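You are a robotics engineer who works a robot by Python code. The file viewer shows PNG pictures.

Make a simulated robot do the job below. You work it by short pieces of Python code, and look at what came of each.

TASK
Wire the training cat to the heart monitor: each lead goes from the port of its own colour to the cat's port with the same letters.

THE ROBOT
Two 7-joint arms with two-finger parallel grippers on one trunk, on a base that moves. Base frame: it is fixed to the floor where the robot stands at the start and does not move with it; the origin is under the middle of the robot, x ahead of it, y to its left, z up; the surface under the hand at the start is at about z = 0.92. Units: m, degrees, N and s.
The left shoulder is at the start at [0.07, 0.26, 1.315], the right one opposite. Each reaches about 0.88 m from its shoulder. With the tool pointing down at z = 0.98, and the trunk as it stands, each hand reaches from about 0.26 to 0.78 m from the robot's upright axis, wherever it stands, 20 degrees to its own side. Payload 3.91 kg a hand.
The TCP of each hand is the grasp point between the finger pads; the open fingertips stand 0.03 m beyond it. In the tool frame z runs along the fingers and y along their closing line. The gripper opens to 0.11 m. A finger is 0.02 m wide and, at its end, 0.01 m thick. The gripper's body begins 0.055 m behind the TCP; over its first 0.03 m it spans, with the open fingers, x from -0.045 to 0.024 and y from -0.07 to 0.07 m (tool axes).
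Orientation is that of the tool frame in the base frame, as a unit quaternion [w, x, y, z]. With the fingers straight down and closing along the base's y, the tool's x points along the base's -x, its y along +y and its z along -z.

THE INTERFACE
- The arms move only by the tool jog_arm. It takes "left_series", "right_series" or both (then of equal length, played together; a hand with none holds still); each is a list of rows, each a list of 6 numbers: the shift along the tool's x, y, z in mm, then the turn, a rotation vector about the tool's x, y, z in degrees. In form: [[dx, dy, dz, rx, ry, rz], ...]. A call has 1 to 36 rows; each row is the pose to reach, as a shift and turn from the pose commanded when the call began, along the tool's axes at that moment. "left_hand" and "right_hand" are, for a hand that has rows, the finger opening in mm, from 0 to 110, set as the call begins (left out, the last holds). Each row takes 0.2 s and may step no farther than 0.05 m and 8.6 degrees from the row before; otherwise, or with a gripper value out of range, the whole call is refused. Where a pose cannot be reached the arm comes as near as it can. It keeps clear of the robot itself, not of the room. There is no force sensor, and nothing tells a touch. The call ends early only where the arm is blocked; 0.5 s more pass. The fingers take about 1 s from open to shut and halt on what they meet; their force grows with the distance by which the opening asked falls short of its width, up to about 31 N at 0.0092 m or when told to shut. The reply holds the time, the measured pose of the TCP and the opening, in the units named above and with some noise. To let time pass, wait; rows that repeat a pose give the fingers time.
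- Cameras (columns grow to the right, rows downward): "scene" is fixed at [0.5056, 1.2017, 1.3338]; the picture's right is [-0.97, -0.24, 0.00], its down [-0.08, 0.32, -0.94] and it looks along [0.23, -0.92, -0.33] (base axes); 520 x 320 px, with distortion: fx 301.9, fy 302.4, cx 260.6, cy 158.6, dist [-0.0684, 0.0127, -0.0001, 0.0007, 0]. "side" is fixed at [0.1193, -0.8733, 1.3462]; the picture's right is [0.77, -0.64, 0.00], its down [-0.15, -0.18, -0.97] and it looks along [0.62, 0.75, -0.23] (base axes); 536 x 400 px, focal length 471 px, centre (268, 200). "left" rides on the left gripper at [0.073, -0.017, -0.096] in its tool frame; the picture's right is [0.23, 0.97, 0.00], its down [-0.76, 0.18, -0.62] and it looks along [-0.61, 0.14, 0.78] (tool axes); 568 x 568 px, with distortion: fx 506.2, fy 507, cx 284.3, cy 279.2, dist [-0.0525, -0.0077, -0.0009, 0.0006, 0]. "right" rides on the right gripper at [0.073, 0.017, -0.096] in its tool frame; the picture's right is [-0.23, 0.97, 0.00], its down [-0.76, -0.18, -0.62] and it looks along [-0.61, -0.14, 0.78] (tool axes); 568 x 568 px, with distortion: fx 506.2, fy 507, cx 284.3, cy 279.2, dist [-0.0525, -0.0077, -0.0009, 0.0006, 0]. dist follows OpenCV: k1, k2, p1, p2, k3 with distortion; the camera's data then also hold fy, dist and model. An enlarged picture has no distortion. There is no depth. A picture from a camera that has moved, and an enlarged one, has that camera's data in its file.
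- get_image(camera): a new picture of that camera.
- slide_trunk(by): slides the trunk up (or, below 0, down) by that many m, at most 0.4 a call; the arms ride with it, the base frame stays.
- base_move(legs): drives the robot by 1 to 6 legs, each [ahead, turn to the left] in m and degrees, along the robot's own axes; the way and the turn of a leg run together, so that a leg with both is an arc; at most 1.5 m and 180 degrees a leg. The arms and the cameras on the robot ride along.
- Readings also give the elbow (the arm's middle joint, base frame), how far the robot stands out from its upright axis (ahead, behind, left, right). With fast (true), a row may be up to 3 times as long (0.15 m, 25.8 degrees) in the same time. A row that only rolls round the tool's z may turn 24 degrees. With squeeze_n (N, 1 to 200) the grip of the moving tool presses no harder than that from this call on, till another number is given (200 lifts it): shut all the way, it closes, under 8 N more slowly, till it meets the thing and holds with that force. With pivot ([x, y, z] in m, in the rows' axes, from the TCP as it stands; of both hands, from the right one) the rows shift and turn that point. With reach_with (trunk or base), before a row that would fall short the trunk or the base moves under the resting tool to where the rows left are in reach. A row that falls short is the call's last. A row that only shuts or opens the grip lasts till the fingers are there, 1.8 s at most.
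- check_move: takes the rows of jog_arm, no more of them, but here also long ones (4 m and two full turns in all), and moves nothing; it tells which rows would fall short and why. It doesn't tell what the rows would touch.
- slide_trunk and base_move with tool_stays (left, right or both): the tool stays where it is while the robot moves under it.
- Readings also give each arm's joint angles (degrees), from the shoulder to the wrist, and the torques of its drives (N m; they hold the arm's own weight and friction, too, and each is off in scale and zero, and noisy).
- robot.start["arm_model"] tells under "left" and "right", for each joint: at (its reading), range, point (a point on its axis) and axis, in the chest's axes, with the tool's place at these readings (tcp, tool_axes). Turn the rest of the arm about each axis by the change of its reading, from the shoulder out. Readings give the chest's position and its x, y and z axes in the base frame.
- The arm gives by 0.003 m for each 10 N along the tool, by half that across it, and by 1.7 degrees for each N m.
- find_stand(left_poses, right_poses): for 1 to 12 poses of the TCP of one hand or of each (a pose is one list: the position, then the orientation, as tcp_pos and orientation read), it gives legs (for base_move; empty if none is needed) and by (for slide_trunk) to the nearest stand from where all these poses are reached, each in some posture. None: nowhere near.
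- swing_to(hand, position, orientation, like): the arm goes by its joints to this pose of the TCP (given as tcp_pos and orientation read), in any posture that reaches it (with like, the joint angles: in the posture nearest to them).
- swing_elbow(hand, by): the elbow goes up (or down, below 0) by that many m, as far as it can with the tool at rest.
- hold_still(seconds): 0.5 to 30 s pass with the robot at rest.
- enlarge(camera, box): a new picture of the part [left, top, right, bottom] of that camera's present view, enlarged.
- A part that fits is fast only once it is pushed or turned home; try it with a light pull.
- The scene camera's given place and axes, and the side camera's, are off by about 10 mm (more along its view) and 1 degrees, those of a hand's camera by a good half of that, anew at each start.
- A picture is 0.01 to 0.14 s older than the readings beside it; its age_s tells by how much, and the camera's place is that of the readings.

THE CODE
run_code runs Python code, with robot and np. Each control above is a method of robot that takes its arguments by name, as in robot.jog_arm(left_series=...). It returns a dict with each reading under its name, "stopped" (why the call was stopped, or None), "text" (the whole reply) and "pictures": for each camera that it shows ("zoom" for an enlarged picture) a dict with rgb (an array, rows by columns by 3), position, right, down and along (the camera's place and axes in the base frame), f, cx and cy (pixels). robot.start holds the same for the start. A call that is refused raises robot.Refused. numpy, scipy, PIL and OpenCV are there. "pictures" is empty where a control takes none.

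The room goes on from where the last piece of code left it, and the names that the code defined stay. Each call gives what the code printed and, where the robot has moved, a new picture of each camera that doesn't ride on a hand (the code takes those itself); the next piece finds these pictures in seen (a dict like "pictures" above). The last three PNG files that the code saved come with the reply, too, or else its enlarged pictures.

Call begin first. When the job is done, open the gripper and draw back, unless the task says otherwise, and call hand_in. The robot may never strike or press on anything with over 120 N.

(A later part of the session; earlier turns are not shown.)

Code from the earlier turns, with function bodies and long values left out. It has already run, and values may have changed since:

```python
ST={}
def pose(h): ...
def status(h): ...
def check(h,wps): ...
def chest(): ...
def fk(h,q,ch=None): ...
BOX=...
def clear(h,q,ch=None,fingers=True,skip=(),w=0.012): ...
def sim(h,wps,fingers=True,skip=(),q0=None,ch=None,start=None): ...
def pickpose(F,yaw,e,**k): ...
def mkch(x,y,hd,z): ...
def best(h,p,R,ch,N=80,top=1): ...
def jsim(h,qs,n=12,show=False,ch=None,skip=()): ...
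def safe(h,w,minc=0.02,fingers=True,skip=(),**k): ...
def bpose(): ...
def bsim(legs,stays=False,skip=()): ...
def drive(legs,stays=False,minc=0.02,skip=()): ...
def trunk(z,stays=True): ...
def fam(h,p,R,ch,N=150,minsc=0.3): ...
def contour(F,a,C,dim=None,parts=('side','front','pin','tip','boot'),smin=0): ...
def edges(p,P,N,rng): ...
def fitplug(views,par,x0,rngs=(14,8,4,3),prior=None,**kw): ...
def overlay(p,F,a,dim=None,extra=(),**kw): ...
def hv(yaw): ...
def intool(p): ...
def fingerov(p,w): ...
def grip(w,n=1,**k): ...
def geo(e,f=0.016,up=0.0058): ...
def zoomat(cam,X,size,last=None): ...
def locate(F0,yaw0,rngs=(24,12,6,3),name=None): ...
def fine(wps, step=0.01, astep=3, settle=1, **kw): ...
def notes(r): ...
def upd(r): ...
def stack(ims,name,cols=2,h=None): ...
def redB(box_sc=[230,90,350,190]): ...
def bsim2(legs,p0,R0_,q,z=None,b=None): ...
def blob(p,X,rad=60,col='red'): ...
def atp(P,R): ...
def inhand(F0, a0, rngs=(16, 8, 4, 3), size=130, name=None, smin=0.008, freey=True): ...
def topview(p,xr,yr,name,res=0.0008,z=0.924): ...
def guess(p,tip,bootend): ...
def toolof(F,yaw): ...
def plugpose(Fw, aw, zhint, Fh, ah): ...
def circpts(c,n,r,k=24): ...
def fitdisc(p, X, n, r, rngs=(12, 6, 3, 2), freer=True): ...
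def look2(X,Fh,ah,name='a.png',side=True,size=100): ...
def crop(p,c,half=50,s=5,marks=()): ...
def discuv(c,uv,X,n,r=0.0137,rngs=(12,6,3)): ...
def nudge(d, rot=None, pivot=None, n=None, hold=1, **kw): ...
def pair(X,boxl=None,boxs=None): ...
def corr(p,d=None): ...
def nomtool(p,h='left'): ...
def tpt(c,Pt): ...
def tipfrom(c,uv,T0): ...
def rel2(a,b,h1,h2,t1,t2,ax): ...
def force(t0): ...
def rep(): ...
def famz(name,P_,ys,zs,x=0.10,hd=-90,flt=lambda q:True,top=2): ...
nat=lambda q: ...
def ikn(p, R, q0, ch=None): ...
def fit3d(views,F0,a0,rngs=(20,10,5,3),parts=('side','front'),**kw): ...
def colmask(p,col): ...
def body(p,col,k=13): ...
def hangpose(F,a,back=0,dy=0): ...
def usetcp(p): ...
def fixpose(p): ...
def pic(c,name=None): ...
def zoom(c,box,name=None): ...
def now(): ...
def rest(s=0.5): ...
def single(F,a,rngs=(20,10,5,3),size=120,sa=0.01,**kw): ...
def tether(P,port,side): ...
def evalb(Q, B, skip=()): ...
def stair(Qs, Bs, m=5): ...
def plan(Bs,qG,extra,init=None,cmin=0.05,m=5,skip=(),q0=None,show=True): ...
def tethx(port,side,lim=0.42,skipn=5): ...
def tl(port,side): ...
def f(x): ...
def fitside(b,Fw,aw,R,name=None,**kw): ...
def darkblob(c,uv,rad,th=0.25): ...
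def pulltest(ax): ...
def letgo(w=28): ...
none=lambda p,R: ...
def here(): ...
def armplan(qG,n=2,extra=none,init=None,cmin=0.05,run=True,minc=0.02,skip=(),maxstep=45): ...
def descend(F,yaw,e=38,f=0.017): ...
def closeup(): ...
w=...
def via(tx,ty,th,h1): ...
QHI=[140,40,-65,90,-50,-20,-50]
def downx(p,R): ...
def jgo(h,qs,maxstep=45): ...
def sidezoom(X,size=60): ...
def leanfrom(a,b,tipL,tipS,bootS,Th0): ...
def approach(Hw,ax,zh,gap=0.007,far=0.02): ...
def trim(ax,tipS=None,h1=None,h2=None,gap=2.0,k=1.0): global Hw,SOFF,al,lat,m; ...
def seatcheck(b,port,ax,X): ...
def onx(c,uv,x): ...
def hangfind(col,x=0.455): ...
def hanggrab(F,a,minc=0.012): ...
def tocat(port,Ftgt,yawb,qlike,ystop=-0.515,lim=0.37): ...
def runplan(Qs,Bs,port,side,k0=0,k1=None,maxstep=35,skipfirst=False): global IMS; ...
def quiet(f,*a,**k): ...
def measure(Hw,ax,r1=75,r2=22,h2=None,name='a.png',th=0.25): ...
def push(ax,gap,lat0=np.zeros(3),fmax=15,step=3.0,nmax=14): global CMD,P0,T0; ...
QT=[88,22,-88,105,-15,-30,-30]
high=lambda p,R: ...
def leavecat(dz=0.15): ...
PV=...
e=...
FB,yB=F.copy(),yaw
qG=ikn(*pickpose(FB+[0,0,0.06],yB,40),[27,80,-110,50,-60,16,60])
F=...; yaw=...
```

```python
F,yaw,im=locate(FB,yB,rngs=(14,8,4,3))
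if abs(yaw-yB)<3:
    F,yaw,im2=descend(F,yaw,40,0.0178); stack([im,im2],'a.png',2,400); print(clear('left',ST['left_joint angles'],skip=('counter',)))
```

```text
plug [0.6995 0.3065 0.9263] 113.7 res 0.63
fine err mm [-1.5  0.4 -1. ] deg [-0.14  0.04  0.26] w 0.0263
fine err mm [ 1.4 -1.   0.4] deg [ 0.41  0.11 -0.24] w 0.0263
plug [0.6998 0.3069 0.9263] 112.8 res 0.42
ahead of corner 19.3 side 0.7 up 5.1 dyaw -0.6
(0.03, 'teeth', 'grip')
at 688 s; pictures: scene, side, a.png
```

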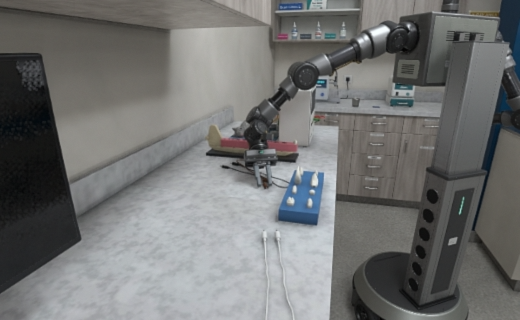

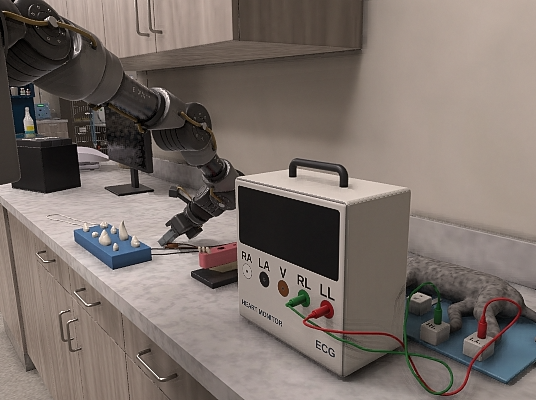

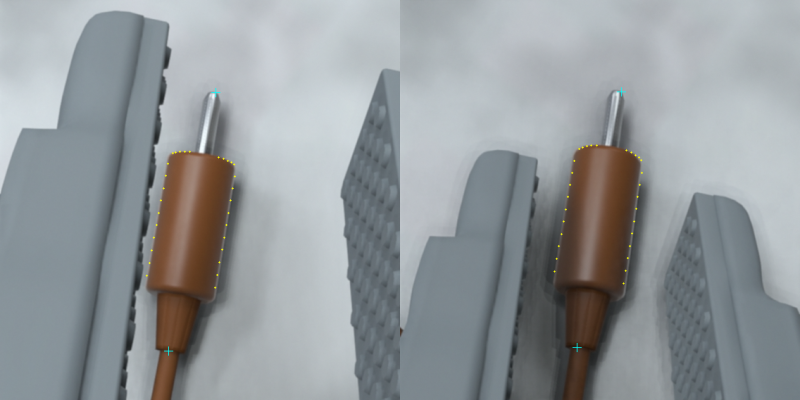

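```python
import inspect
status()
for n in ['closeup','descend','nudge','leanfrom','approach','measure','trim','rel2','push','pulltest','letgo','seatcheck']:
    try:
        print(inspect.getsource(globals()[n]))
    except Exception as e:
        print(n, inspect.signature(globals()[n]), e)
print(F,yaw,e if 'e' in globals() else None)
```

```text
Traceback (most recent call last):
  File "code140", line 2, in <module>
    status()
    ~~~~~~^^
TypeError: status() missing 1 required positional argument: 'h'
at 688 s; pictures: none, as the robot has not moved
```

```python
import inspect
names='ST upd pose now status Rt hv go safe sim check fine nudge grip rest trunk pic zoom zoomat sidezoom pair corr intool nomtool tpt tipfrom proj ray onz onx tri crop stack save topview darkblob fitdisc fitplug fit3d single locate toolof descend closeup geo pickpose toppose catpose monpose plugpose hangpose hangfind hanggrab leanfrom approach measure trim rel2 push force pulltest letgo seatcheck fk ik ikn best fam famz scan clear mkch chest bpose here bplan via bsim drive jsim jgo plan armplan runplan tocat tether tethx tl leavecat quiet guess colmask none high downx'.split()
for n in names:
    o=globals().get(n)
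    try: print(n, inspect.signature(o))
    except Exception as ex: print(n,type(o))
print(status('left'))
print(F,yaw)
print(BOX)
```

```text
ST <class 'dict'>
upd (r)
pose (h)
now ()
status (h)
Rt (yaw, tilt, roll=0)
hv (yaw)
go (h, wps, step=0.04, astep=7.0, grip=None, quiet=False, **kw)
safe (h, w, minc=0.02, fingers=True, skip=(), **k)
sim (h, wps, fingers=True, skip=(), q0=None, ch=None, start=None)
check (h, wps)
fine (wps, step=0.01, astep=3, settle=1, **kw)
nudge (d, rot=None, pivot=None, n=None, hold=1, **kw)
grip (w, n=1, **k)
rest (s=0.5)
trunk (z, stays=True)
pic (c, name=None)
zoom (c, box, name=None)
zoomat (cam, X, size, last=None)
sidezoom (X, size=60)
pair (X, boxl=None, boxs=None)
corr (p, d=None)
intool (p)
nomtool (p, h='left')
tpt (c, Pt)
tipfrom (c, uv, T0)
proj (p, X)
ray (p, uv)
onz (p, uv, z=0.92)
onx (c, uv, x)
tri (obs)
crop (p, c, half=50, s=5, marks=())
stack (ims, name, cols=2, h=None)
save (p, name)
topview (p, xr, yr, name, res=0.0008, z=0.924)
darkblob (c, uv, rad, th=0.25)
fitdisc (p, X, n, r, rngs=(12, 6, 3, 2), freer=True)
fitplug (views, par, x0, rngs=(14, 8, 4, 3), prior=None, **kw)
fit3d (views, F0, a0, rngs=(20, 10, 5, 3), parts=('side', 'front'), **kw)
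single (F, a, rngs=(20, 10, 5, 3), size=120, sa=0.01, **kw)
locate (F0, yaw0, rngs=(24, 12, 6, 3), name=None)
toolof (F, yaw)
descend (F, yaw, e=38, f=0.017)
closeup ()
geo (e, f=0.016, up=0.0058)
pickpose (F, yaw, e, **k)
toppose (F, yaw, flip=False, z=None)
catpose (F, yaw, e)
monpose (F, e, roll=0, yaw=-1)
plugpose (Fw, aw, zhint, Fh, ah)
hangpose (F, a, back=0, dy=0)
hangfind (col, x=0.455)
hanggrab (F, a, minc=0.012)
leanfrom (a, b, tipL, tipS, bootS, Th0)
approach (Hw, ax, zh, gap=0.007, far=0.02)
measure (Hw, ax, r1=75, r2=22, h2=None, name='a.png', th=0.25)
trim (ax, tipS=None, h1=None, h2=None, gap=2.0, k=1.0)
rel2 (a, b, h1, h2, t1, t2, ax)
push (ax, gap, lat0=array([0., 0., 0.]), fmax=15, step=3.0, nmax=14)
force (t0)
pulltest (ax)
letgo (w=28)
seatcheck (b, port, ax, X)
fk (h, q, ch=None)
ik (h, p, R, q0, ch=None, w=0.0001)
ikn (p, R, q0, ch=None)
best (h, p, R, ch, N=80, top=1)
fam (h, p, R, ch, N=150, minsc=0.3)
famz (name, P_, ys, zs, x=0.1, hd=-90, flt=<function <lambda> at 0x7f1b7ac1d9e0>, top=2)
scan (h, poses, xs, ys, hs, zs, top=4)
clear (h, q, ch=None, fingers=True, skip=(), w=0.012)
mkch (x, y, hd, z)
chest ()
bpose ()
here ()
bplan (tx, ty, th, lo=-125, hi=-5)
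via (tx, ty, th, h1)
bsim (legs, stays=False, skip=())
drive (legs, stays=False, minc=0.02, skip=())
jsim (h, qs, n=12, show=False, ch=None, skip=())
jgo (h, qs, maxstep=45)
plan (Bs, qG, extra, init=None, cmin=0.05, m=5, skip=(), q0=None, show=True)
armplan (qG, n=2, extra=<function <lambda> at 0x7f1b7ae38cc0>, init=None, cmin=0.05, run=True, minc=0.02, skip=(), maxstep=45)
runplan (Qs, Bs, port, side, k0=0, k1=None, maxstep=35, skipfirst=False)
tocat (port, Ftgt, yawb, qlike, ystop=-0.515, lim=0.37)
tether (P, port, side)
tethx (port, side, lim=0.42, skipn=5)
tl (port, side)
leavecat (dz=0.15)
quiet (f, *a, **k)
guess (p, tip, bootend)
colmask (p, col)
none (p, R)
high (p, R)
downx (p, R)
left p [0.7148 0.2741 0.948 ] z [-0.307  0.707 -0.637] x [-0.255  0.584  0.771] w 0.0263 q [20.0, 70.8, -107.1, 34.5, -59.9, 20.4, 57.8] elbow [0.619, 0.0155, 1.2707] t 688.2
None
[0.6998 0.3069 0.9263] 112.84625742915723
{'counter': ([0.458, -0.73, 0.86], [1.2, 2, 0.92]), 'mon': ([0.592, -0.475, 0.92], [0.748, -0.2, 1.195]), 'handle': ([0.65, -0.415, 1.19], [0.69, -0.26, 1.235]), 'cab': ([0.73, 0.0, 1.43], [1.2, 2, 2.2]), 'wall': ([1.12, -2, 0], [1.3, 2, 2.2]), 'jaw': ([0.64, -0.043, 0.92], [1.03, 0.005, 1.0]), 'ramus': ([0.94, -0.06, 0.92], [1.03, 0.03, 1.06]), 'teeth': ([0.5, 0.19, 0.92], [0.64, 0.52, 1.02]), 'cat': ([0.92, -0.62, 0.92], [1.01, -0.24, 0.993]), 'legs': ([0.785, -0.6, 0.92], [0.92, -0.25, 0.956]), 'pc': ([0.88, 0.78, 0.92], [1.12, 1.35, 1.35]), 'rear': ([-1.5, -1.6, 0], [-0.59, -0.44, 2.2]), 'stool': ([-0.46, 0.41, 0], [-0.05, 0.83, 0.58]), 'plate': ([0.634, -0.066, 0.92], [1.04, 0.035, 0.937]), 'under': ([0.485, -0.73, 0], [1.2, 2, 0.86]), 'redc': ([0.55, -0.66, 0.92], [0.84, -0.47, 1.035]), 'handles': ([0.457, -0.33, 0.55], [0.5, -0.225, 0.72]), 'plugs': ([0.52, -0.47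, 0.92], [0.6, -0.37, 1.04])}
at 688 s; pictures: none, as the robot has not moved
```

```python
nudge(hv(np.radians(yaw))*1.5+np.array([0,0,-0.6]))
r=closeup()
print(r)
status('left')
```

```text
nudge [-0.6  1.4 -0.6] read [-1.8  3.3 -1.4] dtorque [-0.4  0.1  0.3 -0.1  0.1  0.1  0. ] w 0.0263
0.0122
0.0115
None
left p [0.7127 0.2765 0.9467] z [-0.307  0.707 -0.637] x [-0.255  0.584  0.771] w 0.0115 q [19.5, 70.7, -106.9, 34.4, -59.7, 20.6, 57.9] elbow [0.6228, 0.0162, 1.2652] t 692.3
at 692 s; pictures: scene, side
```

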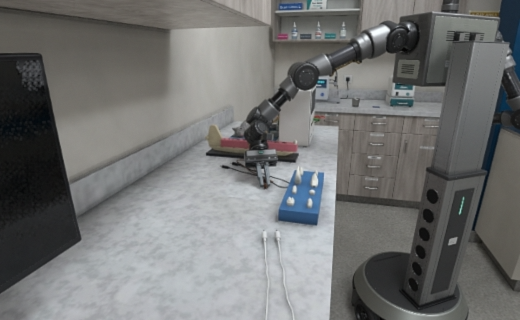

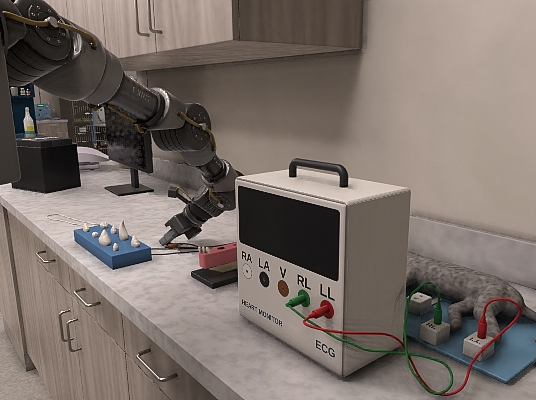

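```python
p,R=pose('left')
print(type(p),R.shape if hasattr(R,'shape') else type(R))
print(sim('left',[(p+np.array([0,0,0.07]),R)]))
print(safe('left',[(p+np.array([0,0,0.07]),R)],minc=0.0,step=0.02))
status('left')
a=pic('left','l.png')
zoom('scene',[200,120,340,240],'z.png')
```

```text
<class 'numpy.ndarray'> (3, 3)
sim: clear (0.032, 'teeth', 'grip') err 0.0 margin 18 q [  27.   85. -103.   53.  -66.   10.   58.]
(0.032, np.float64(1.4326948222764577e-06), array([  26.5478,   84.7778, -102.8301,   53.0045,  -65.7114,   10.0897,   57.7585]))
sim: clear (0.032, 'teeth', 'grip') err 0.0 margin 18 q [  27.   85. -103.   53.  -66.   10.   58.]
left p [0.7148 0.2761 1.0183] z [-0.309  0.706 -0.637] x [-0.254  0.584  0.771] w 0.0114 q [25.9, 84.6, -101.8, 52.2, -66.1, 10.2, 57.0] elbow [0.6324, 0.0433, 1.3533] t 693.6
True
left p [0.7148 0.2761 1.0183] z [-0.309  0.706 -0.637] x [-0.254  0.584  0.771] w 0.0114 q [25.9, 84.6, -101.8, 52.2, -66.1, 10.2, 57.0] elbow [0.6324, 0.0433, 1.3533] t 693.6
at 694 s; pictures: scene, side, l.png, z.png
```

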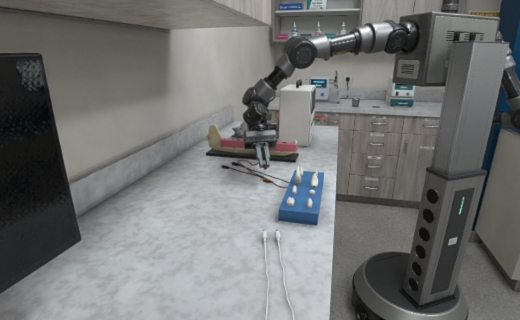

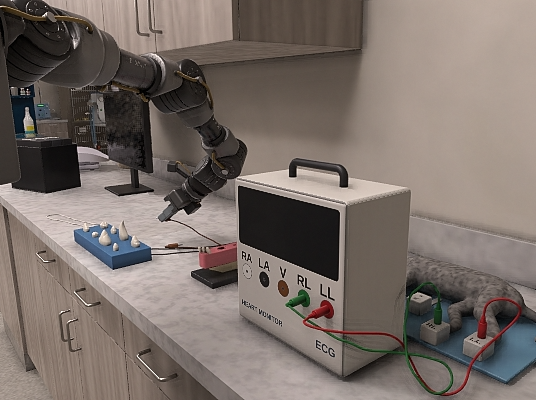

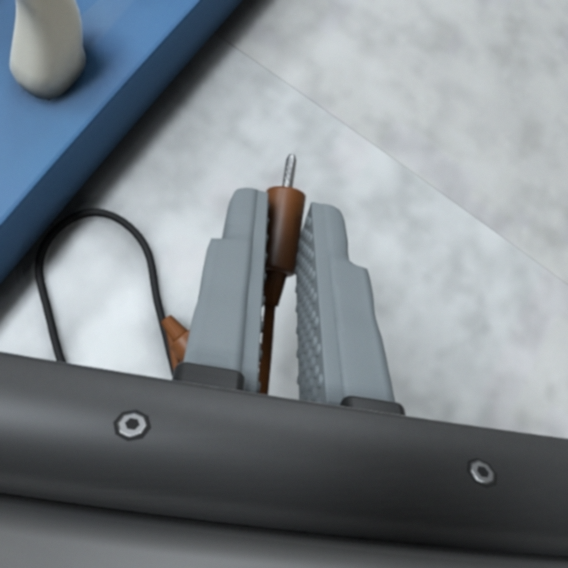

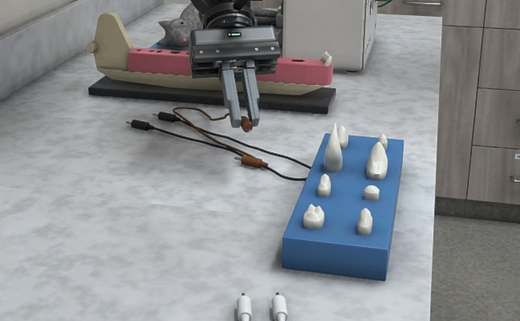

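```python
p,R=pose('left')
for tgt in ([0.73,0.22,1.12],[0.72,0.18,1.22],[0.70,0.16,1.28]):
    print(tgt); sim('left',[(np.array(tgt),R)])
print(bpose())
print(safe('left',[(np.array([0.73,0.22,1.12]),R)],minc=0.02,step=0.015))
zoom('scene',[200,100,340,220],'z.png')
```

```text
[0.73, 0.22, 1.12]
sim: clear (-0.005, 'cab', 'fore') err 0.0 margin 1 q [ -0.  98. -57.  68. -83.   3.  58.]
[0.72, 0.18, 1.22]
sim: clear (-0.052, 'cab', 'fore') err 0.0 margin 1 q [ -7. 114. -52.  85. -83.  14.  64.]
[0.7, 0.16, 1.28]
sim: clear (-0.056, 'cab', 'fore') err 0.0 margin 1 q [ -6. 124. -53.  95. -83.  19.  67.]
[  0.0358  -0.1883 -60.2   ]
sim: clear (-0.005, 'cab', 'fore') err 0.0 margin 1 q [ -0.  98. -57.  68. -83.   3.  58.]
NOT MOVED
False
at 694 s; pictures: z.png
```

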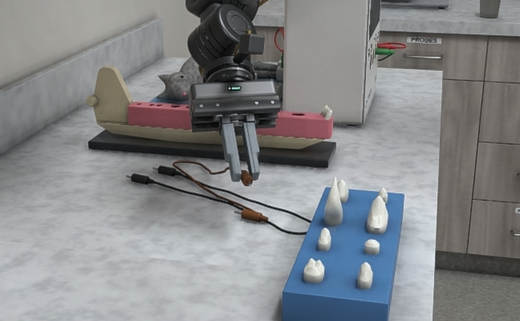

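```python
import dis
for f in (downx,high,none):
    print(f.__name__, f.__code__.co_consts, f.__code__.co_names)
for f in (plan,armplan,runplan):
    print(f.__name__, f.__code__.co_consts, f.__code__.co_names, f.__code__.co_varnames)
print(downx(*pose('left')), high(*pose('left')))
print(chest())
```

```text
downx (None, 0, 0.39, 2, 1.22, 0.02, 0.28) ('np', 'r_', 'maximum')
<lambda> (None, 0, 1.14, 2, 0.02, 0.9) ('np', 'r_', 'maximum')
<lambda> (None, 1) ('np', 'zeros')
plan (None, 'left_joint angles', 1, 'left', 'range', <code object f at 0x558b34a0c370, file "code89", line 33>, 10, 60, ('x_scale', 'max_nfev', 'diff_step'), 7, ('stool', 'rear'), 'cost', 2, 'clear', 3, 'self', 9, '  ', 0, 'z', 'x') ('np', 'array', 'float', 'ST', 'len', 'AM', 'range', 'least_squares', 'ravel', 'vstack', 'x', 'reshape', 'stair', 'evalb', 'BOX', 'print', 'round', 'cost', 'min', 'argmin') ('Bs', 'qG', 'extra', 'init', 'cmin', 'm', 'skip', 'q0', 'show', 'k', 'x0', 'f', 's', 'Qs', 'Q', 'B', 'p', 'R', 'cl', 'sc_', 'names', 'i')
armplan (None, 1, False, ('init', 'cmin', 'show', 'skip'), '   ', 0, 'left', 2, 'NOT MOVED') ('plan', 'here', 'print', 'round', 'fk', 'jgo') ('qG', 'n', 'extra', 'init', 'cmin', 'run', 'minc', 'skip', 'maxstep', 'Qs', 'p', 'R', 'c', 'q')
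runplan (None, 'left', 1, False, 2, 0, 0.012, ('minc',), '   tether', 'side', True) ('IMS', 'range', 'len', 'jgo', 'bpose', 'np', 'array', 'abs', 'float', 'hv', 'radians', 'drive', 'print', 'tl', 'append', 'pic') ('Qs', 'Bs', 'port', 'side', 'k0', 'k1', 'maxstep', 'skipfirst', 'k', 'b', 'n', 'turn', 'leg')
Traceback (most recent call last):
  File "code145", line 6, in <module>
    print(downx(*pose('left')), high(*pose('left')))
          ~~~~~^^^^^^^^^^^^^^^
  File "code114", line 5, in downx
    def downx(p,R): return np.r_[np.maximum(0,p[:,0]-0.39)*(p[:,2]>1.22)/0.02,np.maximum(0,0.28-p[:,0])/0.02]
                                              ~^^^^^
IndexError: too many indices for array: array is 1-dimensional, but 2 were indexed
at 694 s; pictures: none, as the robot has not moved
```

```python
print(here())
print('QHI here',fk('left',QHI)[0], 'at H', fk('left',QHI,mkch(-0.136,-0.278,-45,1.42))[0], 'pile', fk('left',QHI,mkch(-0.04,0.06,-39,1.42))[0])
print(clear('left',QHI))
def column(p,R):
    z=p[:,2]
    cx=np.interp(z,[1.0,1.25,1.45,1.7],[0.72,0.70,0.64,0.62]); cy=np.interp(z,[1.0,1.25,1.45],[0.26,0.16,0.13])
    tol=np.interp(z,[1.0,1.6,1.75,1.9],[0.04,0.05,0.15,0.5])
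    d=np.hypot(p[:,0]-cx,p[:,1]-cy)
    return np.r_[np.maximum(0,d-tol)/0.02,np.maximum(0,1.015-z)/0.01]
Qs=plan([here()]*6,QHI,column,cmin=0.045)
print(np.round(Qs))
for q in Qs: print(np.round(fk('left',q)[0],3), np.round(fk('left',q)[1][:,2],2))
```

```text
[np.float64(0.0358), np.float64(-0.1883), np.float64(-60.2), 1.4153]
QHI here [ 0.4607 -0.5161  1.9275] at H [ 0.3589 -0.4837  1.9322] pile [ 0.4737 -0.0928  1.9322]
(0.156, 'cab', 'upper')
cost 49.34 clear 0.028 cab self 0.225
   [  0.04  -0.19 -60.2    1.42] [  59.  107. -120.  100.  -65.  -42.   40.] [0.69 0.24 1.07] z [ 0.2  0.8 -0.6] x [0.3 0.5 0.8]
   [  0.04  -0.19 -60.2    1.42] [  59.  107. -120.  100.  -65.  -42.   40.] [0.69 0.24 1.07] z [ 0.2  0.8 -0.6] x [0.3 0.5 0.8]
   [  0.04  -0.19 -60.2    1.42] [  94.  134. -108.   59.  -59.   34.   27.] [0.72 0.25 1.1 ] z [ 0.3 -0.4 -0.8] x [-0.5  0.7 -0.5]
   [  0.04  -0.19 -60.2    1.42] [  94.  134. -108.   59.  -59.   34.   27.] [0.72 0.25 1.1 ] z [ 0.3 -0.4 -0.8] x [-0.5  0.7 -0.5]
   [  0.04  -0.19 -60.2    1.42] [  96.  140. -101.   73.  -72.  104.   27.] [0.65 0.12 1.32] z [ 0.1 -1.   0.3] x [-0.3 -0.3 -0.9]
   [  0.04  -0.19 -60.2    1.42] [  96.  140. -101.   73.  -72.  104.   27.] [0.65 0.12 1.32] z [ 0.1 -1.   0.3] x [-0.3 -0.3 -0.9]
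   [  0.04  -0.19 -60.2    1.42] [134. 142. -61.  86. -73.  93.  32.] [0.59 0.12 1.47] z [-0.3 -0.8  0.6] x [ 0.5 -0.6 -0.6]
   [  0.04  -0.19 -60.2    1.42] [134. 142. -61.  86. -73.  93.  32.] [0.59 0.12 1.47] z [-0.3 -0.8  0.6] x [ 0.5 -0.6 -0.6]
   [  0.04  -0.19 -60.2    1.42] [159. 133. -27. 120. -72.  14.  12.] [0.59 0.16 1.58] z [ 0.6 -0.3  0.7] x [ 0.7  0.7 -0.2]
   [  0.04  -0.19 -60.2    1.42] [159. 133. -27. 120. -72.  14.  12.] [0.59 0.16 1.58] z [ 0.6 -0.3  0.7] x [ 0.7  0.7 -0.2]
   [  0.04  -0.19 -60.2    1.42] [140.  40. -65.  90. -50. -20. -50.] [ 0.46 -0.52  1.93] z [ 0.  -0.9  0.4] x [0.1 0.4 0.9]
Traceback (most recent call last):
  File "code146", line 11, in <module>
    print(np.round(Qs))
          ~~~~~~~~^^^^
ValueError: setting an array element with a sequence. The requested array has an inhomogeneous shape after 1 dimensions. The detected shape was (4,) + inhomogeneous part.
at 694 s; pictures: none, as the robot has not moved
```

```python
from scipy.spatial.transform import Rotation as Ro
p,R=pose('left')
def rz(d): return Ro.from_euler('z',d,degrees=True).as_matrix()
for d in (-30,-50,-70,-90):
    for tgt in ([0.72,0.22,1.06],[0.70,0.2,1.10]):
        print(d,tgt,end=' '); sim('left',[(np.array(tgt),rz(d)@R)])
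print(via(-0.04,0.06,-39,-60))
print(via(-0.04,0.06,-39,-65))
```

```text
-30 [0.72, 0.22, 1.06] sim: clear (0.031, 'cab', 'fore') err 0.0 margin 17 q [ 31.  99. -94.  91. -67. -24.  56.]
-30 [0.7, 0.2, 1.1] sim: clear (0.027, 'cab', 'fore') err 0.0 margin 8 q [ 32. 104. -88. 101. -76. -26.  61.]
-50 [0.72, 0.22, 1.06] sim: clear (0.035, 'cab', 'upper') err 0.0 margin 19 q [ 26. 104. -99. 102. -49. -40.  43.]
-50 [0.7, 0.2, 1.1] sim: clear (0.032, 'cab', 'fore') err 0.0 margin 18 q [ 28. 109. -94. 111. -60. -42.  48.]
-70 [0.72, 0.22, 1.06] sim: clear (0.032, 'teeth', 'grip') err 0.0 margin 21 q [  17.  107. -108.  108.  -11.  -51.   14.]
-70 [0.7, 0.2, 1.1] sim: clear (0.034, 'cab', 'fore') err 0.0 margin 19 q [  22.  114. -107.  117.  -17.  -55.   13.]
-90 [0.72, 0.22, 1.06] sim: clear (0.03, 'teeth', 'grip') err 0.0 margin 21 q [   6.  102. -122.  105.   42.  -50.  -22.]
-90 [0.7, 0.2, 1.1] sim: clear (0.036, 'cab', 'upper') err 0.0 margin 20 q [  15.  110. -127.  115.   45.  -50.  -33.]
[[0, 0.20000000000000284], [-0.40534555830815433, 0], [0, 21.0], [0.16325476222796007, 0]]
[[0, -4.799999999999997], [-0.3313695658397917, 0], [0, 26.0], [0.08266507592543156, 0]]
at 694 s; pictures: none, as the robot has not moved
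```

```python
print(safe('left',[(np.array([0.715,0.22,1.07]),rz(-60)@R)],minc=0.02,step=0.015,astep=4))
zoom('scene',[200,100,340,220],'z.png')
for legs in ([[-0.15,0]],[[-0.3,0]],[[0,-4.8],[-0.331,0],[0,26],[0.083,0]]):
    print(legs,bsim(legs,stays=True))
```

```text
sim: clear (0.036, 'cab', 'fore') err 0.0 margin 20 q [  23.  107. -103.  107.  -34.  -47.   31.]
left p [0.7142 0.2222 1.0686] z [ 0.461  0.619 -0.636] x [0.374 0.515 0.772] w 0.0115 q [25.2, 108.3, -104.7, 107.9, -33.2, -47.8, 29.6] elbow [0.5959, 0.1039, 1.4896] t 697.1
True
bsim (0.052, 'teeth', 'grip', 'L', -60) end [ -0.039  -0.058 -60.2  ] err 0.0 q [ 35.  97. -82. 100. -73. -45.  39.]
[[-0.15, 0]] 0.052
bsim (0.037, 'caster') end [ -0.113   0.072 -60.2  ] err 0.0002 q [  88.   76. -124.   80.  -82.  -38.   38.]
[[-0.3, 0]] 0.037
bsim (-0.001, 'caster') end [ -0.04    0.059 -39.   ] err 0.004 q [  95.   41. -140.   85.  -83.  -26.   55.]
[[0, -4.8], [-0.331, 0], [0, 26], [0.083, 0]] -1
at 697 s; pictures: scene, side, z.png
```

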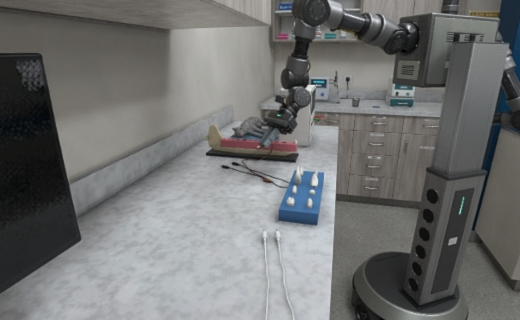

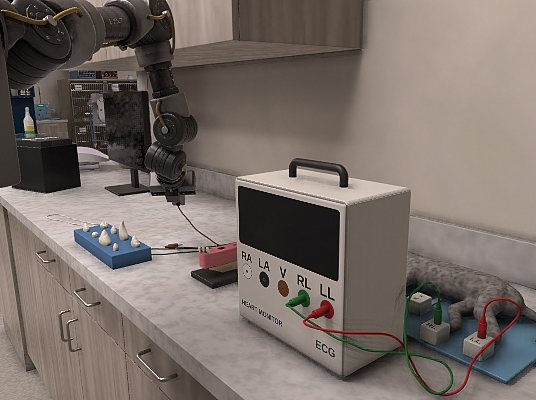

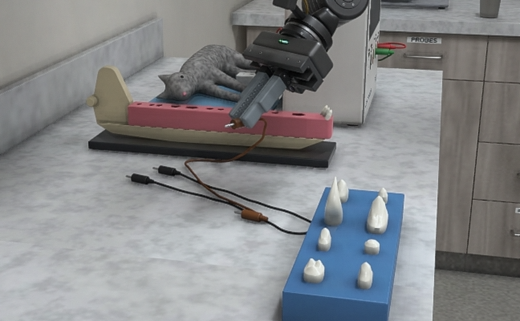

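```python
legs=[[-0.265,0],[0,21],[0.08,0]]
print(bsim(legs,stays=True))
B=[-0.034,-0.009,-39.2,1.42]
ch=mkch(*B)
p,R=pose('left')
res=fam('left',p,R,ch,N=100)
print(res if res is None else len(res))
```

```text
bsim (0.052, 'teeth', 'grip', 'L', -60) end [ -0.034  -0.009 -39.2  ] err 0.0 q [  95.   52. -138.   90.  -83.  -34.   52.]
0.052
   (0.9, 18, 0.146, [88.0, -3.0, 129.0, 98.0, 1.0, -5.0, 96.0], [0.48, -0.09, 1.39])
   (0.69, 14, 0.146, [51.0, -9.0, 69.0, 94.0, 54.0, -17.0, 125.0], [0.4, -0.07, 1.19])
   (0.62, 12, 0.134, [72.0, -11.0, 103.0, 97.0, 25.0, -8.0, 109.0], [0.44, -0.11, 1.3])
   (0.51, 10, 0.097, [7.0, 48.0, -5.0, 98.0, -8.0, -105.0, -81.0], [0.41, 0.33, 1.17])
   (0.48, 10, 0.093, [11.0, 55.0, -23.0, 97.0, 26.0, -105.0, -99.0], [0.43, 0.34, 1.2])
   (0.43, 9, 0.087, [9.0, 41.0, 8.0, 96.0, -40.0, -106.0, -63.0], [0.4, 0.3, 1.15])
   (0.34, 7, 0.082, [21.0, 59.0, -44.0, 94.0, 55.0, -108.0, -115.0], [0.46, 0.33, 1.23])
7
at 697 s; pictures: none, as the robot has not moved
```

```python
print(drive([[-0.265,0]],stays=True))
status('left')
print(drive([[0,21],[0.08,0]],stays=True))
status('left'); print(here())
out=plan([here()]*6,QHI,column,cmin=0.045)
Qs=out[0]
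```

```text
legs [[-0.265, 0.0]]
bsim (0.052, 'teeth', 'grip', 'L', -60) end [ -0.096   0.042 -60.2  ] err 0.0 q [  89.   81. -125.   85.  -83.  -41.   39.]
  >> cut short: leg 1
base [ -0.0624  -0.0206 -60.3   ] [-0.0586, -0.0193, 1.4113]
left p [0.7128 0.2239 1.0687] z [ 0.462  0.619 -0.636] x [0.375 0.513 0.772] w 0.0114 q [35.5, 92.4, -74.8, 96.0, -80.4, -45.2, 40.3] elbow [0.5393, 0.222, 1.4027] t 701.8
True
left p [0.7128 0.2239 1.0687] z [ 0.462  0.619 -0.636] x [0.375 0.513 0.772] w 0.0114 q [35.5, 92.4, -74.8, 96.0, -80.4, -45.2, 40.3] elbow [0.5393, 0.222, 1.4027] t 701.8
legs [[0.0, 21.0], [0.08, 0.0]]
bsim (0.051, 'teeth', 'grip', 'L', -60) end [ -0.     -0.071 -39.3  ] err 0.0 q [  99.   62. -143.  100.  -83.  -40.   53.]
  >> cut short: leg 1
base [ -0.0576  -0.0194 -59.1   ] [-0.0588, -0.0193, 1.4113]
left p [0.7124 0.2249 1.0691] z [ 0.458  0.621 -0.636] x [0.371 0.516 0.772] w 0.0114 q [36.7, 90.6, -73.1, 95.2, -83.3, -46.0, 40.3] elbow [0.5394, 0.2299, 1.3948] t 702.9
True
left p [0.7124 0.2249 1.0691] z [ 0.458  0.621 -0.636] x [0.371 0.516 0.772] w 0.0114 q [36.7, 90.6, -73.1, 95.2, -83.3, -46.0, 40.3] elbow [0.5394, 0.2299, 1.3948] t 702.9
[np.float64(-0.0576), np.float64(-0.0194), np.float64(-59.1), 1.4113]
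cost 2.71 clear 0.041 cab self 0.225
   [ -0.06  -0.02 -59.1    1.41] [ 59. 106. -74. 107. -72. -36.  28.] [0.74 0.17 1.17] z [ 0.6  0.3 -0.8] x [0.4 0.7 0.5]
   [ -0.06  -0.02 -59.1    1.41] [ 59. 106. -74. 107. -72. -36.  28.] [0.74 0.17 1.17] z [ 0.6  0.3 -0.8] x [0.4 0.7 0.5]
   [ -0.06  -0.02 -59.1    1.41] [ 82. 118. -72. 118. -72. -25.  15.] [0.71 0.14 1.27] z [ 0.7 -0.1 -0.7] x [0.5 0.8 0.4]
   [ -0.06  -0.02 -59.1    1.41] [ 82. 118. -72. 118. -72. -25.  15.] [0.71 0.14 1.27] z [ 0.7 -0.1 -0.7] x [0.5 0.8 0.4]
   [ -0.06  -0.02 -59.1    1.41] [103. 129. -70. 130. -72. -10.   1.] [0.65 0.12 1.32] z [ 0.7 -0.4 -0.6] x [0.7 0.6 0.3]
   [ -0.06  -0.02 -59.1    1.41] [103. 129. -70. 130. -72. -10.   1.] [0.65 0.12 1.32] z [ 0.7 -0.4 -0.6] x [0.7 0.6 0.3]
   [ -0.06  -0.02 -59.1    1.41] [128. 129. -57. 132. -71.  -2. -15.] [0.63 0.11 1.48] z [ 0.8 -0.6 -0.1] x [0.6 0.6 0.5]
   [ -0.06  -0.02 -59.1    1.41] [128. 129. -57. 132. -71.  -2. -15.] [0.63 0.11 1.48] z [ 0.8 -0.6 -0.1] x [0.6 0.6 0.5]
   [ -0.06  -0.02 -59.1    1.41] [142.  93. -52. 110. -59. -12. -32.] [0.6  0.04 1.8 ] z [ 0.5 -0.7  0.5] x [0.3 0.7 0.6]
   [ -0.06  -0.02 -59.1    1.41] [142.  93. -52. 110. -59. -12. -32.] [0.6  0.04 1.8 ] z [ 0.5 -0.7  0.5] x [0.3 0.7 0.6]
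   [ -0.06  -0.02 -59.1    1.41] [140.  40. -65.  90. -50. -20. -50.] [ 0.37 -0.34  1.92] z [ 0.1 -0.9  0.4] x [0.1 0.4 0.9]
at 703 s; pictures: scene, side
```

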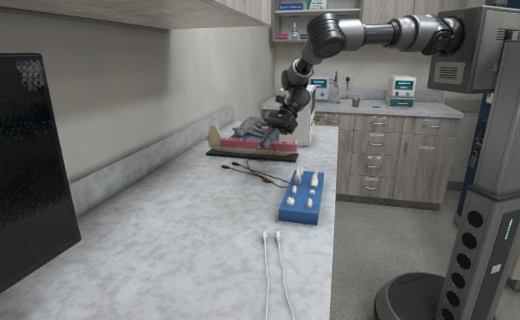

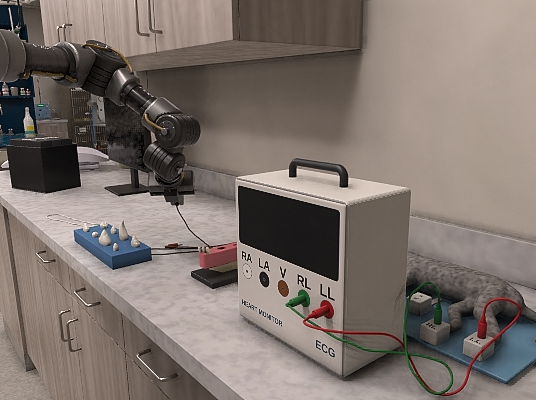

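```python
print(len(Qs), np.round(Qs))
ims=[]
Ql=[np.array(q) for q in Qs]
if np.abs(Ql[0]-np.array(ST['left_joint angles'])).max()<2: Ql=Ql[1:]
print(len(Ql))
for q in Ql[:3]:
    print(jgo('left',[q],12))
    z=zoom('scene',[180,40,360,220]); ims.append(z['rgb'])
stack(ims,'s.png',cols=3)
```

```text
7 [[ 37.  91. -73.  95. -83. -46.  40.]
 [ 59. 106. -74. 107. -72. -36.  28.]
 [ 82. 118. -72. 118. -72. -25.  15.]
 [103. 129. -70. 130. -72. -10.   1.]
 [128. 129. -57. 132. -71.  -2. -15.]
 [142.  93. -52. 110. -59. -12. -32.]
 [140.  40. -65.  90. -50. -20. -50.]]
6
left p [0.7406 0.1667 1.175 ] z [ 0.58   0.265 -0.771] x [0.379 0.75  0.543] w 0.0114 q [54.7, 106.6, -71.2, 107.6, -70.3, -35.1, 28.1] elbow [0.4858, 0.2963, 1.4674] t 705.9
True
left p [0.7139 0.1382 1.2662] z [ 0.662 -0.071 -0.746] x [0.514 0.768 0.383] w 0.0114 q [78.1, 118.8, -71.0, 118.8, -69.0, -24.2, 15.0] elbow [0.4224, 0.3614, 1.4515] t 709.3
True
left p [0.647  0.1162 1.3167] z [ 0.665 -0.41  -0.625] x [0.694 0.649 0.313] w 0.0114 q [99.2, 130.2, -69.9, 130.1, -68.4, -10.0, 1.0] elbow [0.3478, 0.4025, 1.3837] t 713.2
True
at 713 s; pictures: scene, side, s.png
```

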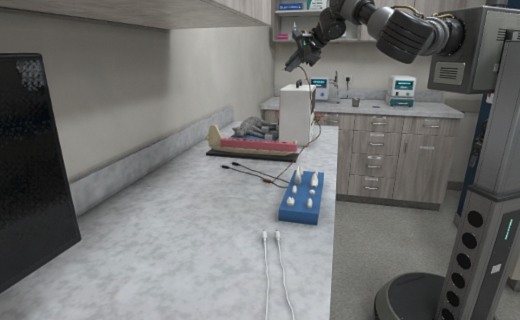

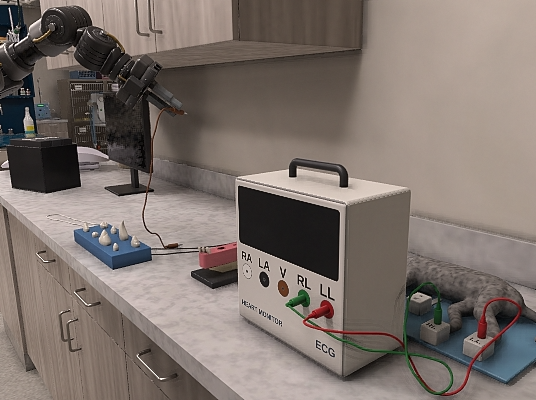

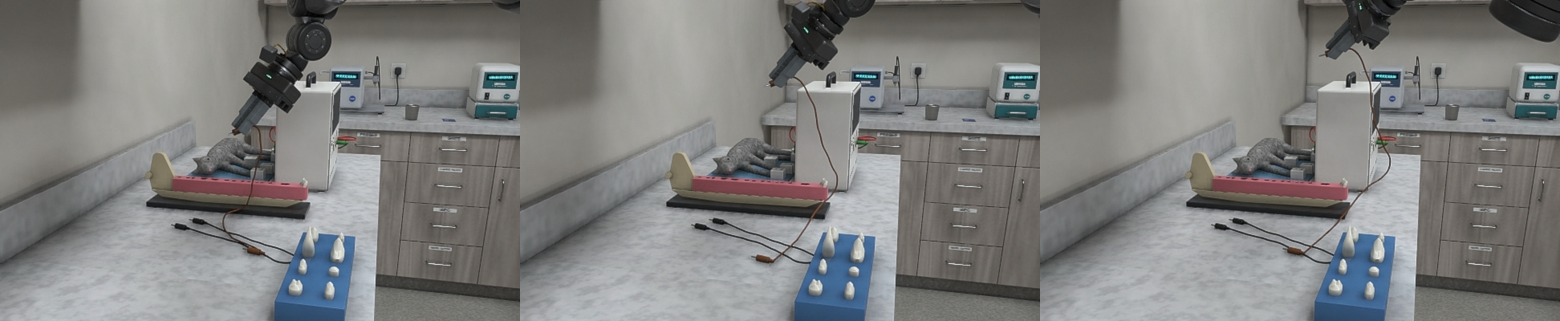

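```python
ims=[]
for q in [Ql[3],(Ql[3]+Ql[4])/2,Ql[4]]:
    print(jgo('left',[q],7))
    z=zoom('scene',[180,40,360,220]); ims.append(z['rgb'])
stack(ims,'s.png',cols=3)
```

```text
deviates [122. 129. -59. 131. -70.  -4. -12.]
left p [0.6358 0.1037 1.4477] z [ 0.755 -0.628 -0.19 ] x [0.633 0.621 0.463] w 0.0114 q [84.2, 144.0, -68.4, 131.6, -23.0, -3.2, -11.7] elbow [0.2654, 0.4247, 1.4507] t 718.1
False
deviates [110. 128. -61. 126. -44.  -5. -18.]
left p [0.659  0.0671 1.5251] z [ 0.719 -0.695  0.019] x [0.585 0.62  0.523] w 0.0114 q [76.2, 139.4, -66.2, 126.9, -5.5, -4.1, -14.6] elbow [0.2985, 0.4113, 1.491] t 722.9
False
deviates [ 96. 125. -62. 122. -22.  -6. -20.]
left p [0.6808 0.0406 1.5735] z [ 0.678 -0.715  0.173] x [0.549 0.648 0.528] w 0.0114 q [77.1, 131.7, -62.5, 122.1, -1.9, -6.1, -16.6] elbow [0.3443, 0.3982, 1.4797] t 726.9
False
at 727 s; pictures: scene, side, s.png
```

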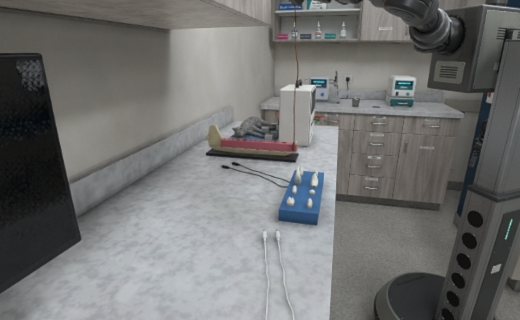

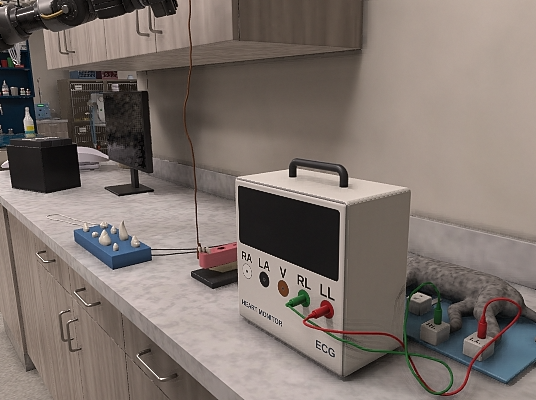

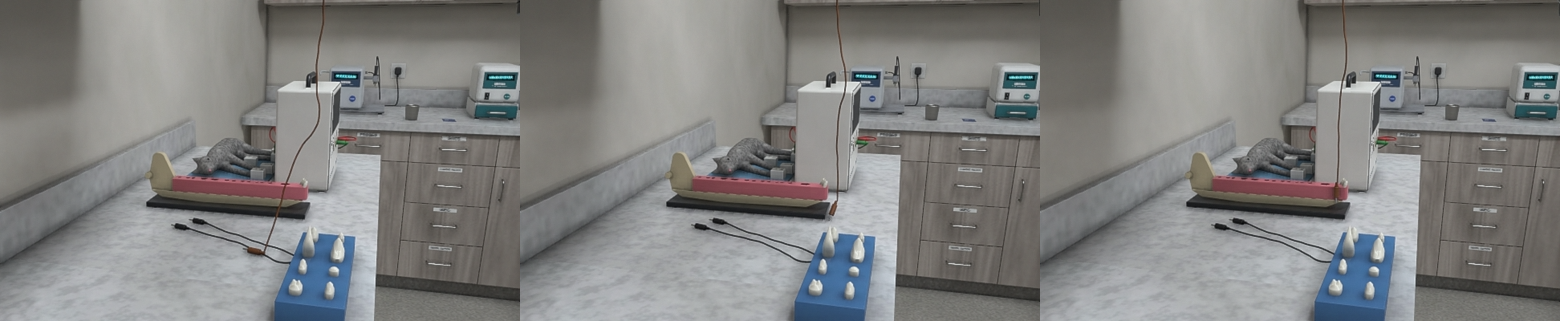

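```python
q0=np.array(ST['left_joint angles']); print(clear('left',q0))
def col2(p,R):
    z=p[:,2]
    return np.r_[np.maximum(0,p[:,0]-np.interp(z,[1.57,1.7,1.9],[0.68,0.6,0.5]))/0.02, np.maximum(0,-p[:,1]+np.interp(z,[1.57,1.72,1.9],[0.04,0.0,-0.34]))/0.02, np.maximum(0,1.57-z)/0.01]
out=plan([here()]*3,QHI,col2,cmin=0.05)
Qs=out[0]; print(np.round(Qs)); print(jsim('left',list(Qs[1:])))
```

```text
(0.016, 'cab', 'grip')
cost 1.11 clear 0.026 cab self 0.225
   [ -0.06  -0.02 -59.1    1.41] [115. 113. -42. 130.  -5.  -2. -28.] [0.42 0.08 1.8 ] z [-0.  -0.6  0.8] x [0.3 0.8 0.6]
   [ -0.06  -0.02 -59.1    1.41] [115. 113. -42. 130.  -5.  -2. -28.] [0.42 0.08 1.8 ] z [-0.  -0.6  0.8] x [0.3 0.8 0.6]
   [ -0.06  -0.02 -59.1    1.41] [128.  77. -53. 110. -28. -11. -39.] [ 0.49 -0.11  1.89] z [ 0.  -0.7  0.7] x [0.4 0.7 0.7]
   [ -0.06  -0.02 -59.1    1.41] [128.  77. -53. 110. -28. -11. -39.] [ 0.49 -0.11  1.89] z [ 0.  -0.7  0.7] x [0.4 0.7 0.7]
   [ -0.06  -0.02 -59.1    1.41] [140.  40. -65.  90. -50. -20. -50.] [ 0.37 -0.34  1.93] z [ 0.1 -0.9  0.4] x [0.1 0.4 0.9]
[[ 77. 132. -62. 122.  -2.  -6. -17.]
 [115. 113. -42. 130.  -5.  -2. -28.]
 [128.  77. -53. 110. -28. -11. -39.]
 [140.  40. -65.  90. -50. -20. -50.]]
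jsim (0.016, 'cab', 'grip') self 0.229 lo [ 0.16 -0.37  1.31] hi [0.71 0.47 1.98]
0.016
at 727 s; pictures: none, as the robot has not moved
```

```python
print(jgo('left',[Qs[1]],20))
print(clear('left',np.array(ST['left_joint angles'])))
```

```text
left p [0.4227 0.0767 1.7978] z [-0.033 -0.588  0.808] x [0.266 0.774 0.575] w 0.0114 q [82.8, 133.5, -44.3, 130.4, 34.6, -2.2, -27.0] elbow [0.3262, 0.4106, 1.4654] t 733.0
True
(0.241, 'cab', 'fore')
at 733 s; pictures: scene, side
```

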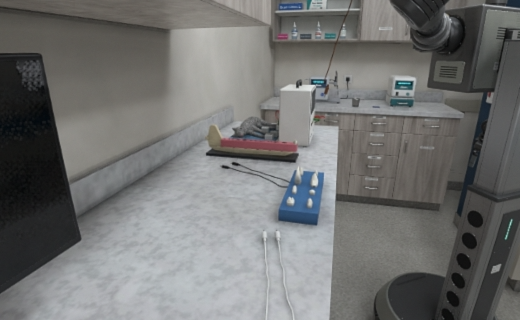

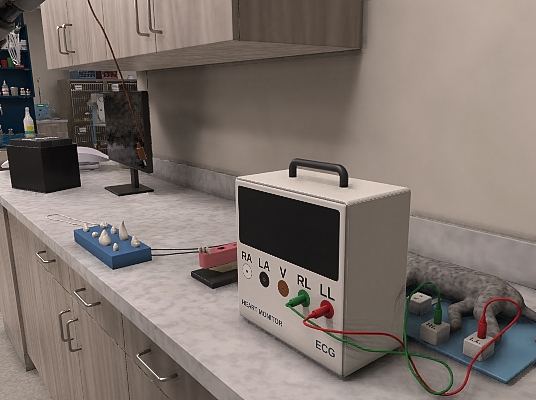

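```python
rest(8)
out=plan([here()]*2,QHI,col2,cmin=0.05,show=False)
Qs=out[0]; print(np.round(Qs)); print(jsim('left',list(Qs[1:])))
print(jgo('left',list(Qs[1:]),15))
legs=via(-0.136,-0.228,-45,-88); print(legs); print(bsim(legs))
for h1 in (-70,-80,-100,-110): 
    l=via(-0.136,-0.228,-45,h1); print(h1,np.round(l,3).tolist()); bsim(l)
```

```text
cost 1.54 clear 0.098 cab self 0.225
[[ 83. 134. -44. 130.  35.  -2. -27.]
 [112.  84. -55. 114.  -8. -10. -38.]
 [140.  40. -65.  90. -50. -20. -50.]]
jsim (0.098, 'cab', 'upper') self 0.229 lo [ 0.16 -0.37  1.35] hi [0.63 0.48 1.98]
0.098
deviates [ 97. 109. -49. 122.  13.  -6. -33.]
left p [0.524  0.0101 1.7942] z [ 0.066 -0.569  0.82 ] x [0.401 0.768 0.5  ] w 0.0114 q [52.2, 130.8, -45.5, 121.0, 59.1, -9.3, -26.1] elbow [0.3733, 0.354, 1.5729] t 747.4
False
[[0, -28.9], [0.2975661791649202, 0], [0, 43.0], [-0.12556082369844918, 0]]
bsim (0.04, 'rear', 'upper', 'R', -45) end [ -0.136  -0.228 -45.   ] err 0 q [ 52. 131. -46. 121.  59.  -9. -26.]
0.04
-70 [[0.0, -10.9], [0.48, 0.0], [0.0, 25.0], [-0.343, 0.0]]
bsim (0.04, 'rear', 'upper', 'R', -45) end [ -0.136  -0.228 -45.   ] err 0 q [ 52. 131. -46. 121.  59.  -9. -26.]
-80 [[0.0, -20.9], [0.354, 0.0], [0.0, 35.0], [-0.198, 0.0]]
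bsim (0.04, 'rear', 'upper', 'R', -45) end [ -0.136  -0.228 -45.   ] err 0 q [ 52. 131. -46. 121.  59.  -9. -26.]
-100 [[0.0, -40.9], [0.248, 0.0], [0.0, 55.0], [-0.05, 0.0]]
bsim (0.008, 'rear', 'grip', 'R', -100) end [ -0.136  -0.228 -45.   ] err 0 q [ 52. 131. -46. 121.  59.  -9. -26.]
-110 [[0.0, -50.9], [0.224, 0.0], [0.0, 65.0], [-0.003, 0.0]]
bsim (-0.008, 'rear', 'grip', 'R', -97) end [ -0.136  -0.228 -45.   ] err 0 q [ 52. 131. -46. 121.  59.  -9. -26.]
at 747 s; pictures: scene, side
```

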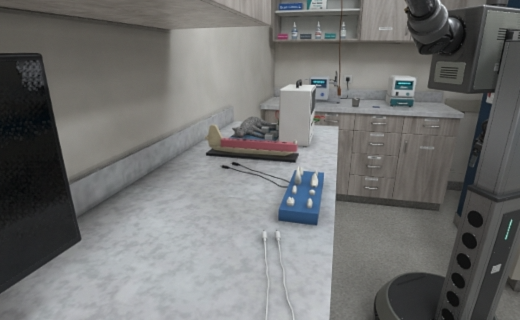

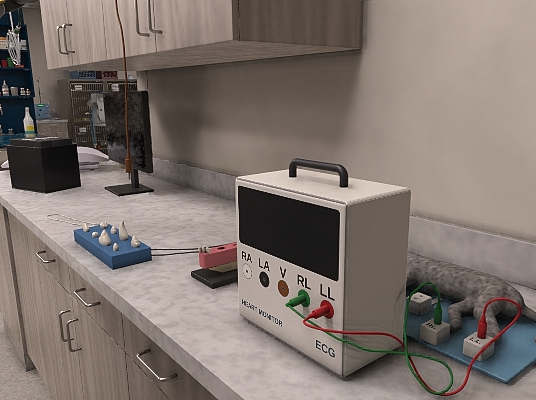

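```python
c=jsim('left',[QHI],show=True)
print(c)
print(jgo('left',[QHI],45))
```

```text
[ 52. 131. -46. 121.  59.  -9. -26.] [0.52 0.01 1.79]
[ 60. 123. -47. 118.  49. -10. -28.] [0.57 0.02 1.78]
[ 68. 114. -49. 115.  39. -11. -30.] [0.61 0.   1.76]
[ 76. 106. -51. 113.  29. -12. -33.] [ 0.64 -0.03  1.76]
[ 84.  98. -53. 110.  19. -13. -35.] [ 0.66 -0.07  1.76]
[ 92.  90. -54. 107.  10. -14. -37.] [ 0.66 -0.12  1.77]
[100.  81. -56. 104.  -0. -15. -39.] [ 0.65 -0.17  1.79]
[108.  73. -58. 101. -10. -16. -41.] [ 0.62 -0.23  1.81]
[116.  65. -60.  98. -20. -17. -43.] [ 0.57 -0.27  1.84]
[124.  57. -61.  96. -30. -18. -46.] [ 0.51 -0.3   1.87]
[132.  48. -63.  93. -40. -19. -48.] [ 0.44 -0.33  1.9 ]
[140.  40. -65.  90. -50. -20. -50.] [ 0.37 -0.34  1.92]
jsim (0.017, 'cab', 'grip') self 0.229 lo [ 0.16 -0.37  1.35] hi [0.71 0.43 1.98]
0.017
deviates [ 81. 101. -52. 111.  23. -13. -34.]
left p [ 0.659  -0.0548  1.7555] z [ 0.306 -0.548  0.778] x [0.472 0.797 0.376] w 0.0114 q [38.2, 116.1, -35.3, 109.0, 50.3, -17.3, -24.5] elbow [0.4607, 0.2947, 1.5466] t 752.0
False
at 752 s; pictures: scene, side
```

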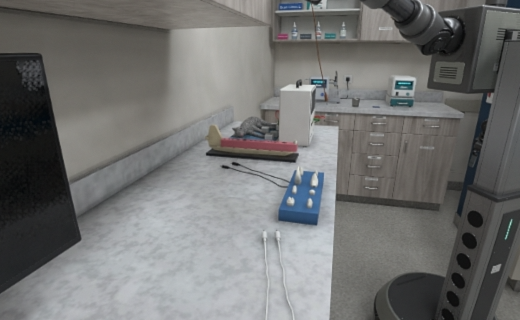

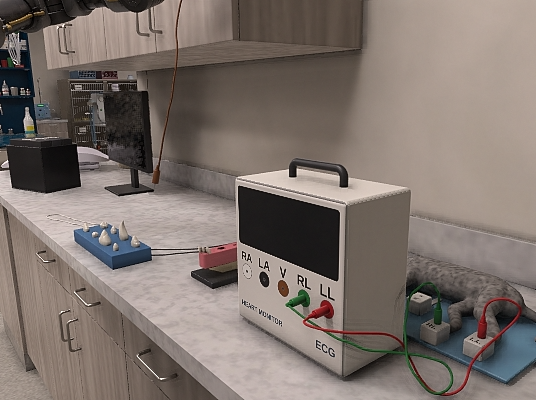

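```python
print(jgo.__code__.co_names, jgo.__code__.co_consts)
p,R=pose('left'); pH,RH=fk('left',QHI)
print(clear('left',np.array(ST['left_joint angles'])))
w=[(np.array([0.5,-0.08,1.85]),R),(np.array([0.42,-0.2,1.90]),RH),(pH,RH)]
sim('left',w[:1]); sim('left',w[:2]); sim('left',w); print(check('left',w))
```

```text
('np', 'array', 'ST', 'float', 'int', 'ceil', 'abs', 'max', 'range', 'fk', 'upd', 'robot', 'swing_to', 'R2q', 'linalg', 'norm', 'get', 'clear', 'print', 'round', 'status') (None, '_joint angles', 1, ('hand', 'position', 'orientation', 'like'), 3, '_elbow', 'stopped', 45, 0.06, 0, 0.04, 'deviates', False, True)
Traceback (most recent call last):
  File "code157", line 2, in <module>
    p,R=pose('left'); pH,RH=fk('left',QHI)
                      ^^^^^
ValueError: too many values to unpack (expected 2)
at 752 s; pictures: none, as the robot has not moved
```

```python
p,R=pose('left'); pH,RH=fk('left',QHI)[:2]
print(clear('left',np.array(ST['left_joint angles'])))
w=[(np.array([0.5,-0.08,1.85]),R),(np.array([0.42,-0.2,1.90]),RH),(pH,RH)]
sim('left',w[:1]); sim('left',w[:2]); sim('left',w); print(check('left',w))
print([ (j['range']) for j in robot.start['arm_model']['left']['joints']] if 'joints' in robot.start['arm_model']['left'] else robot.start['arm_model']['left'].keys())
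```

```text
(0.024, 'cab', 'grip')
sim: clear (0.064, 'cab', 'grip') err 0.0 margin 10 q [ 36. 137. -17. 124.  37. -40. -10.]
sim: clear (0.064, 'cab', 'grip') err 0.0 margin 1 q [ 24. 146.   6. 104.  14.   1. -16.]
sim: clear (0.064, 'cab', 'grip') err 0.0 margin 1 q [ -2. 146.  45.  93.  -9.  -8. -22.]
every row is in reach
None
dict_keys(['at', 'range', 'point', 'axis', 'slides', 'tcp', 'tool_axes'])
at 755 s; pictures: scene, side
```

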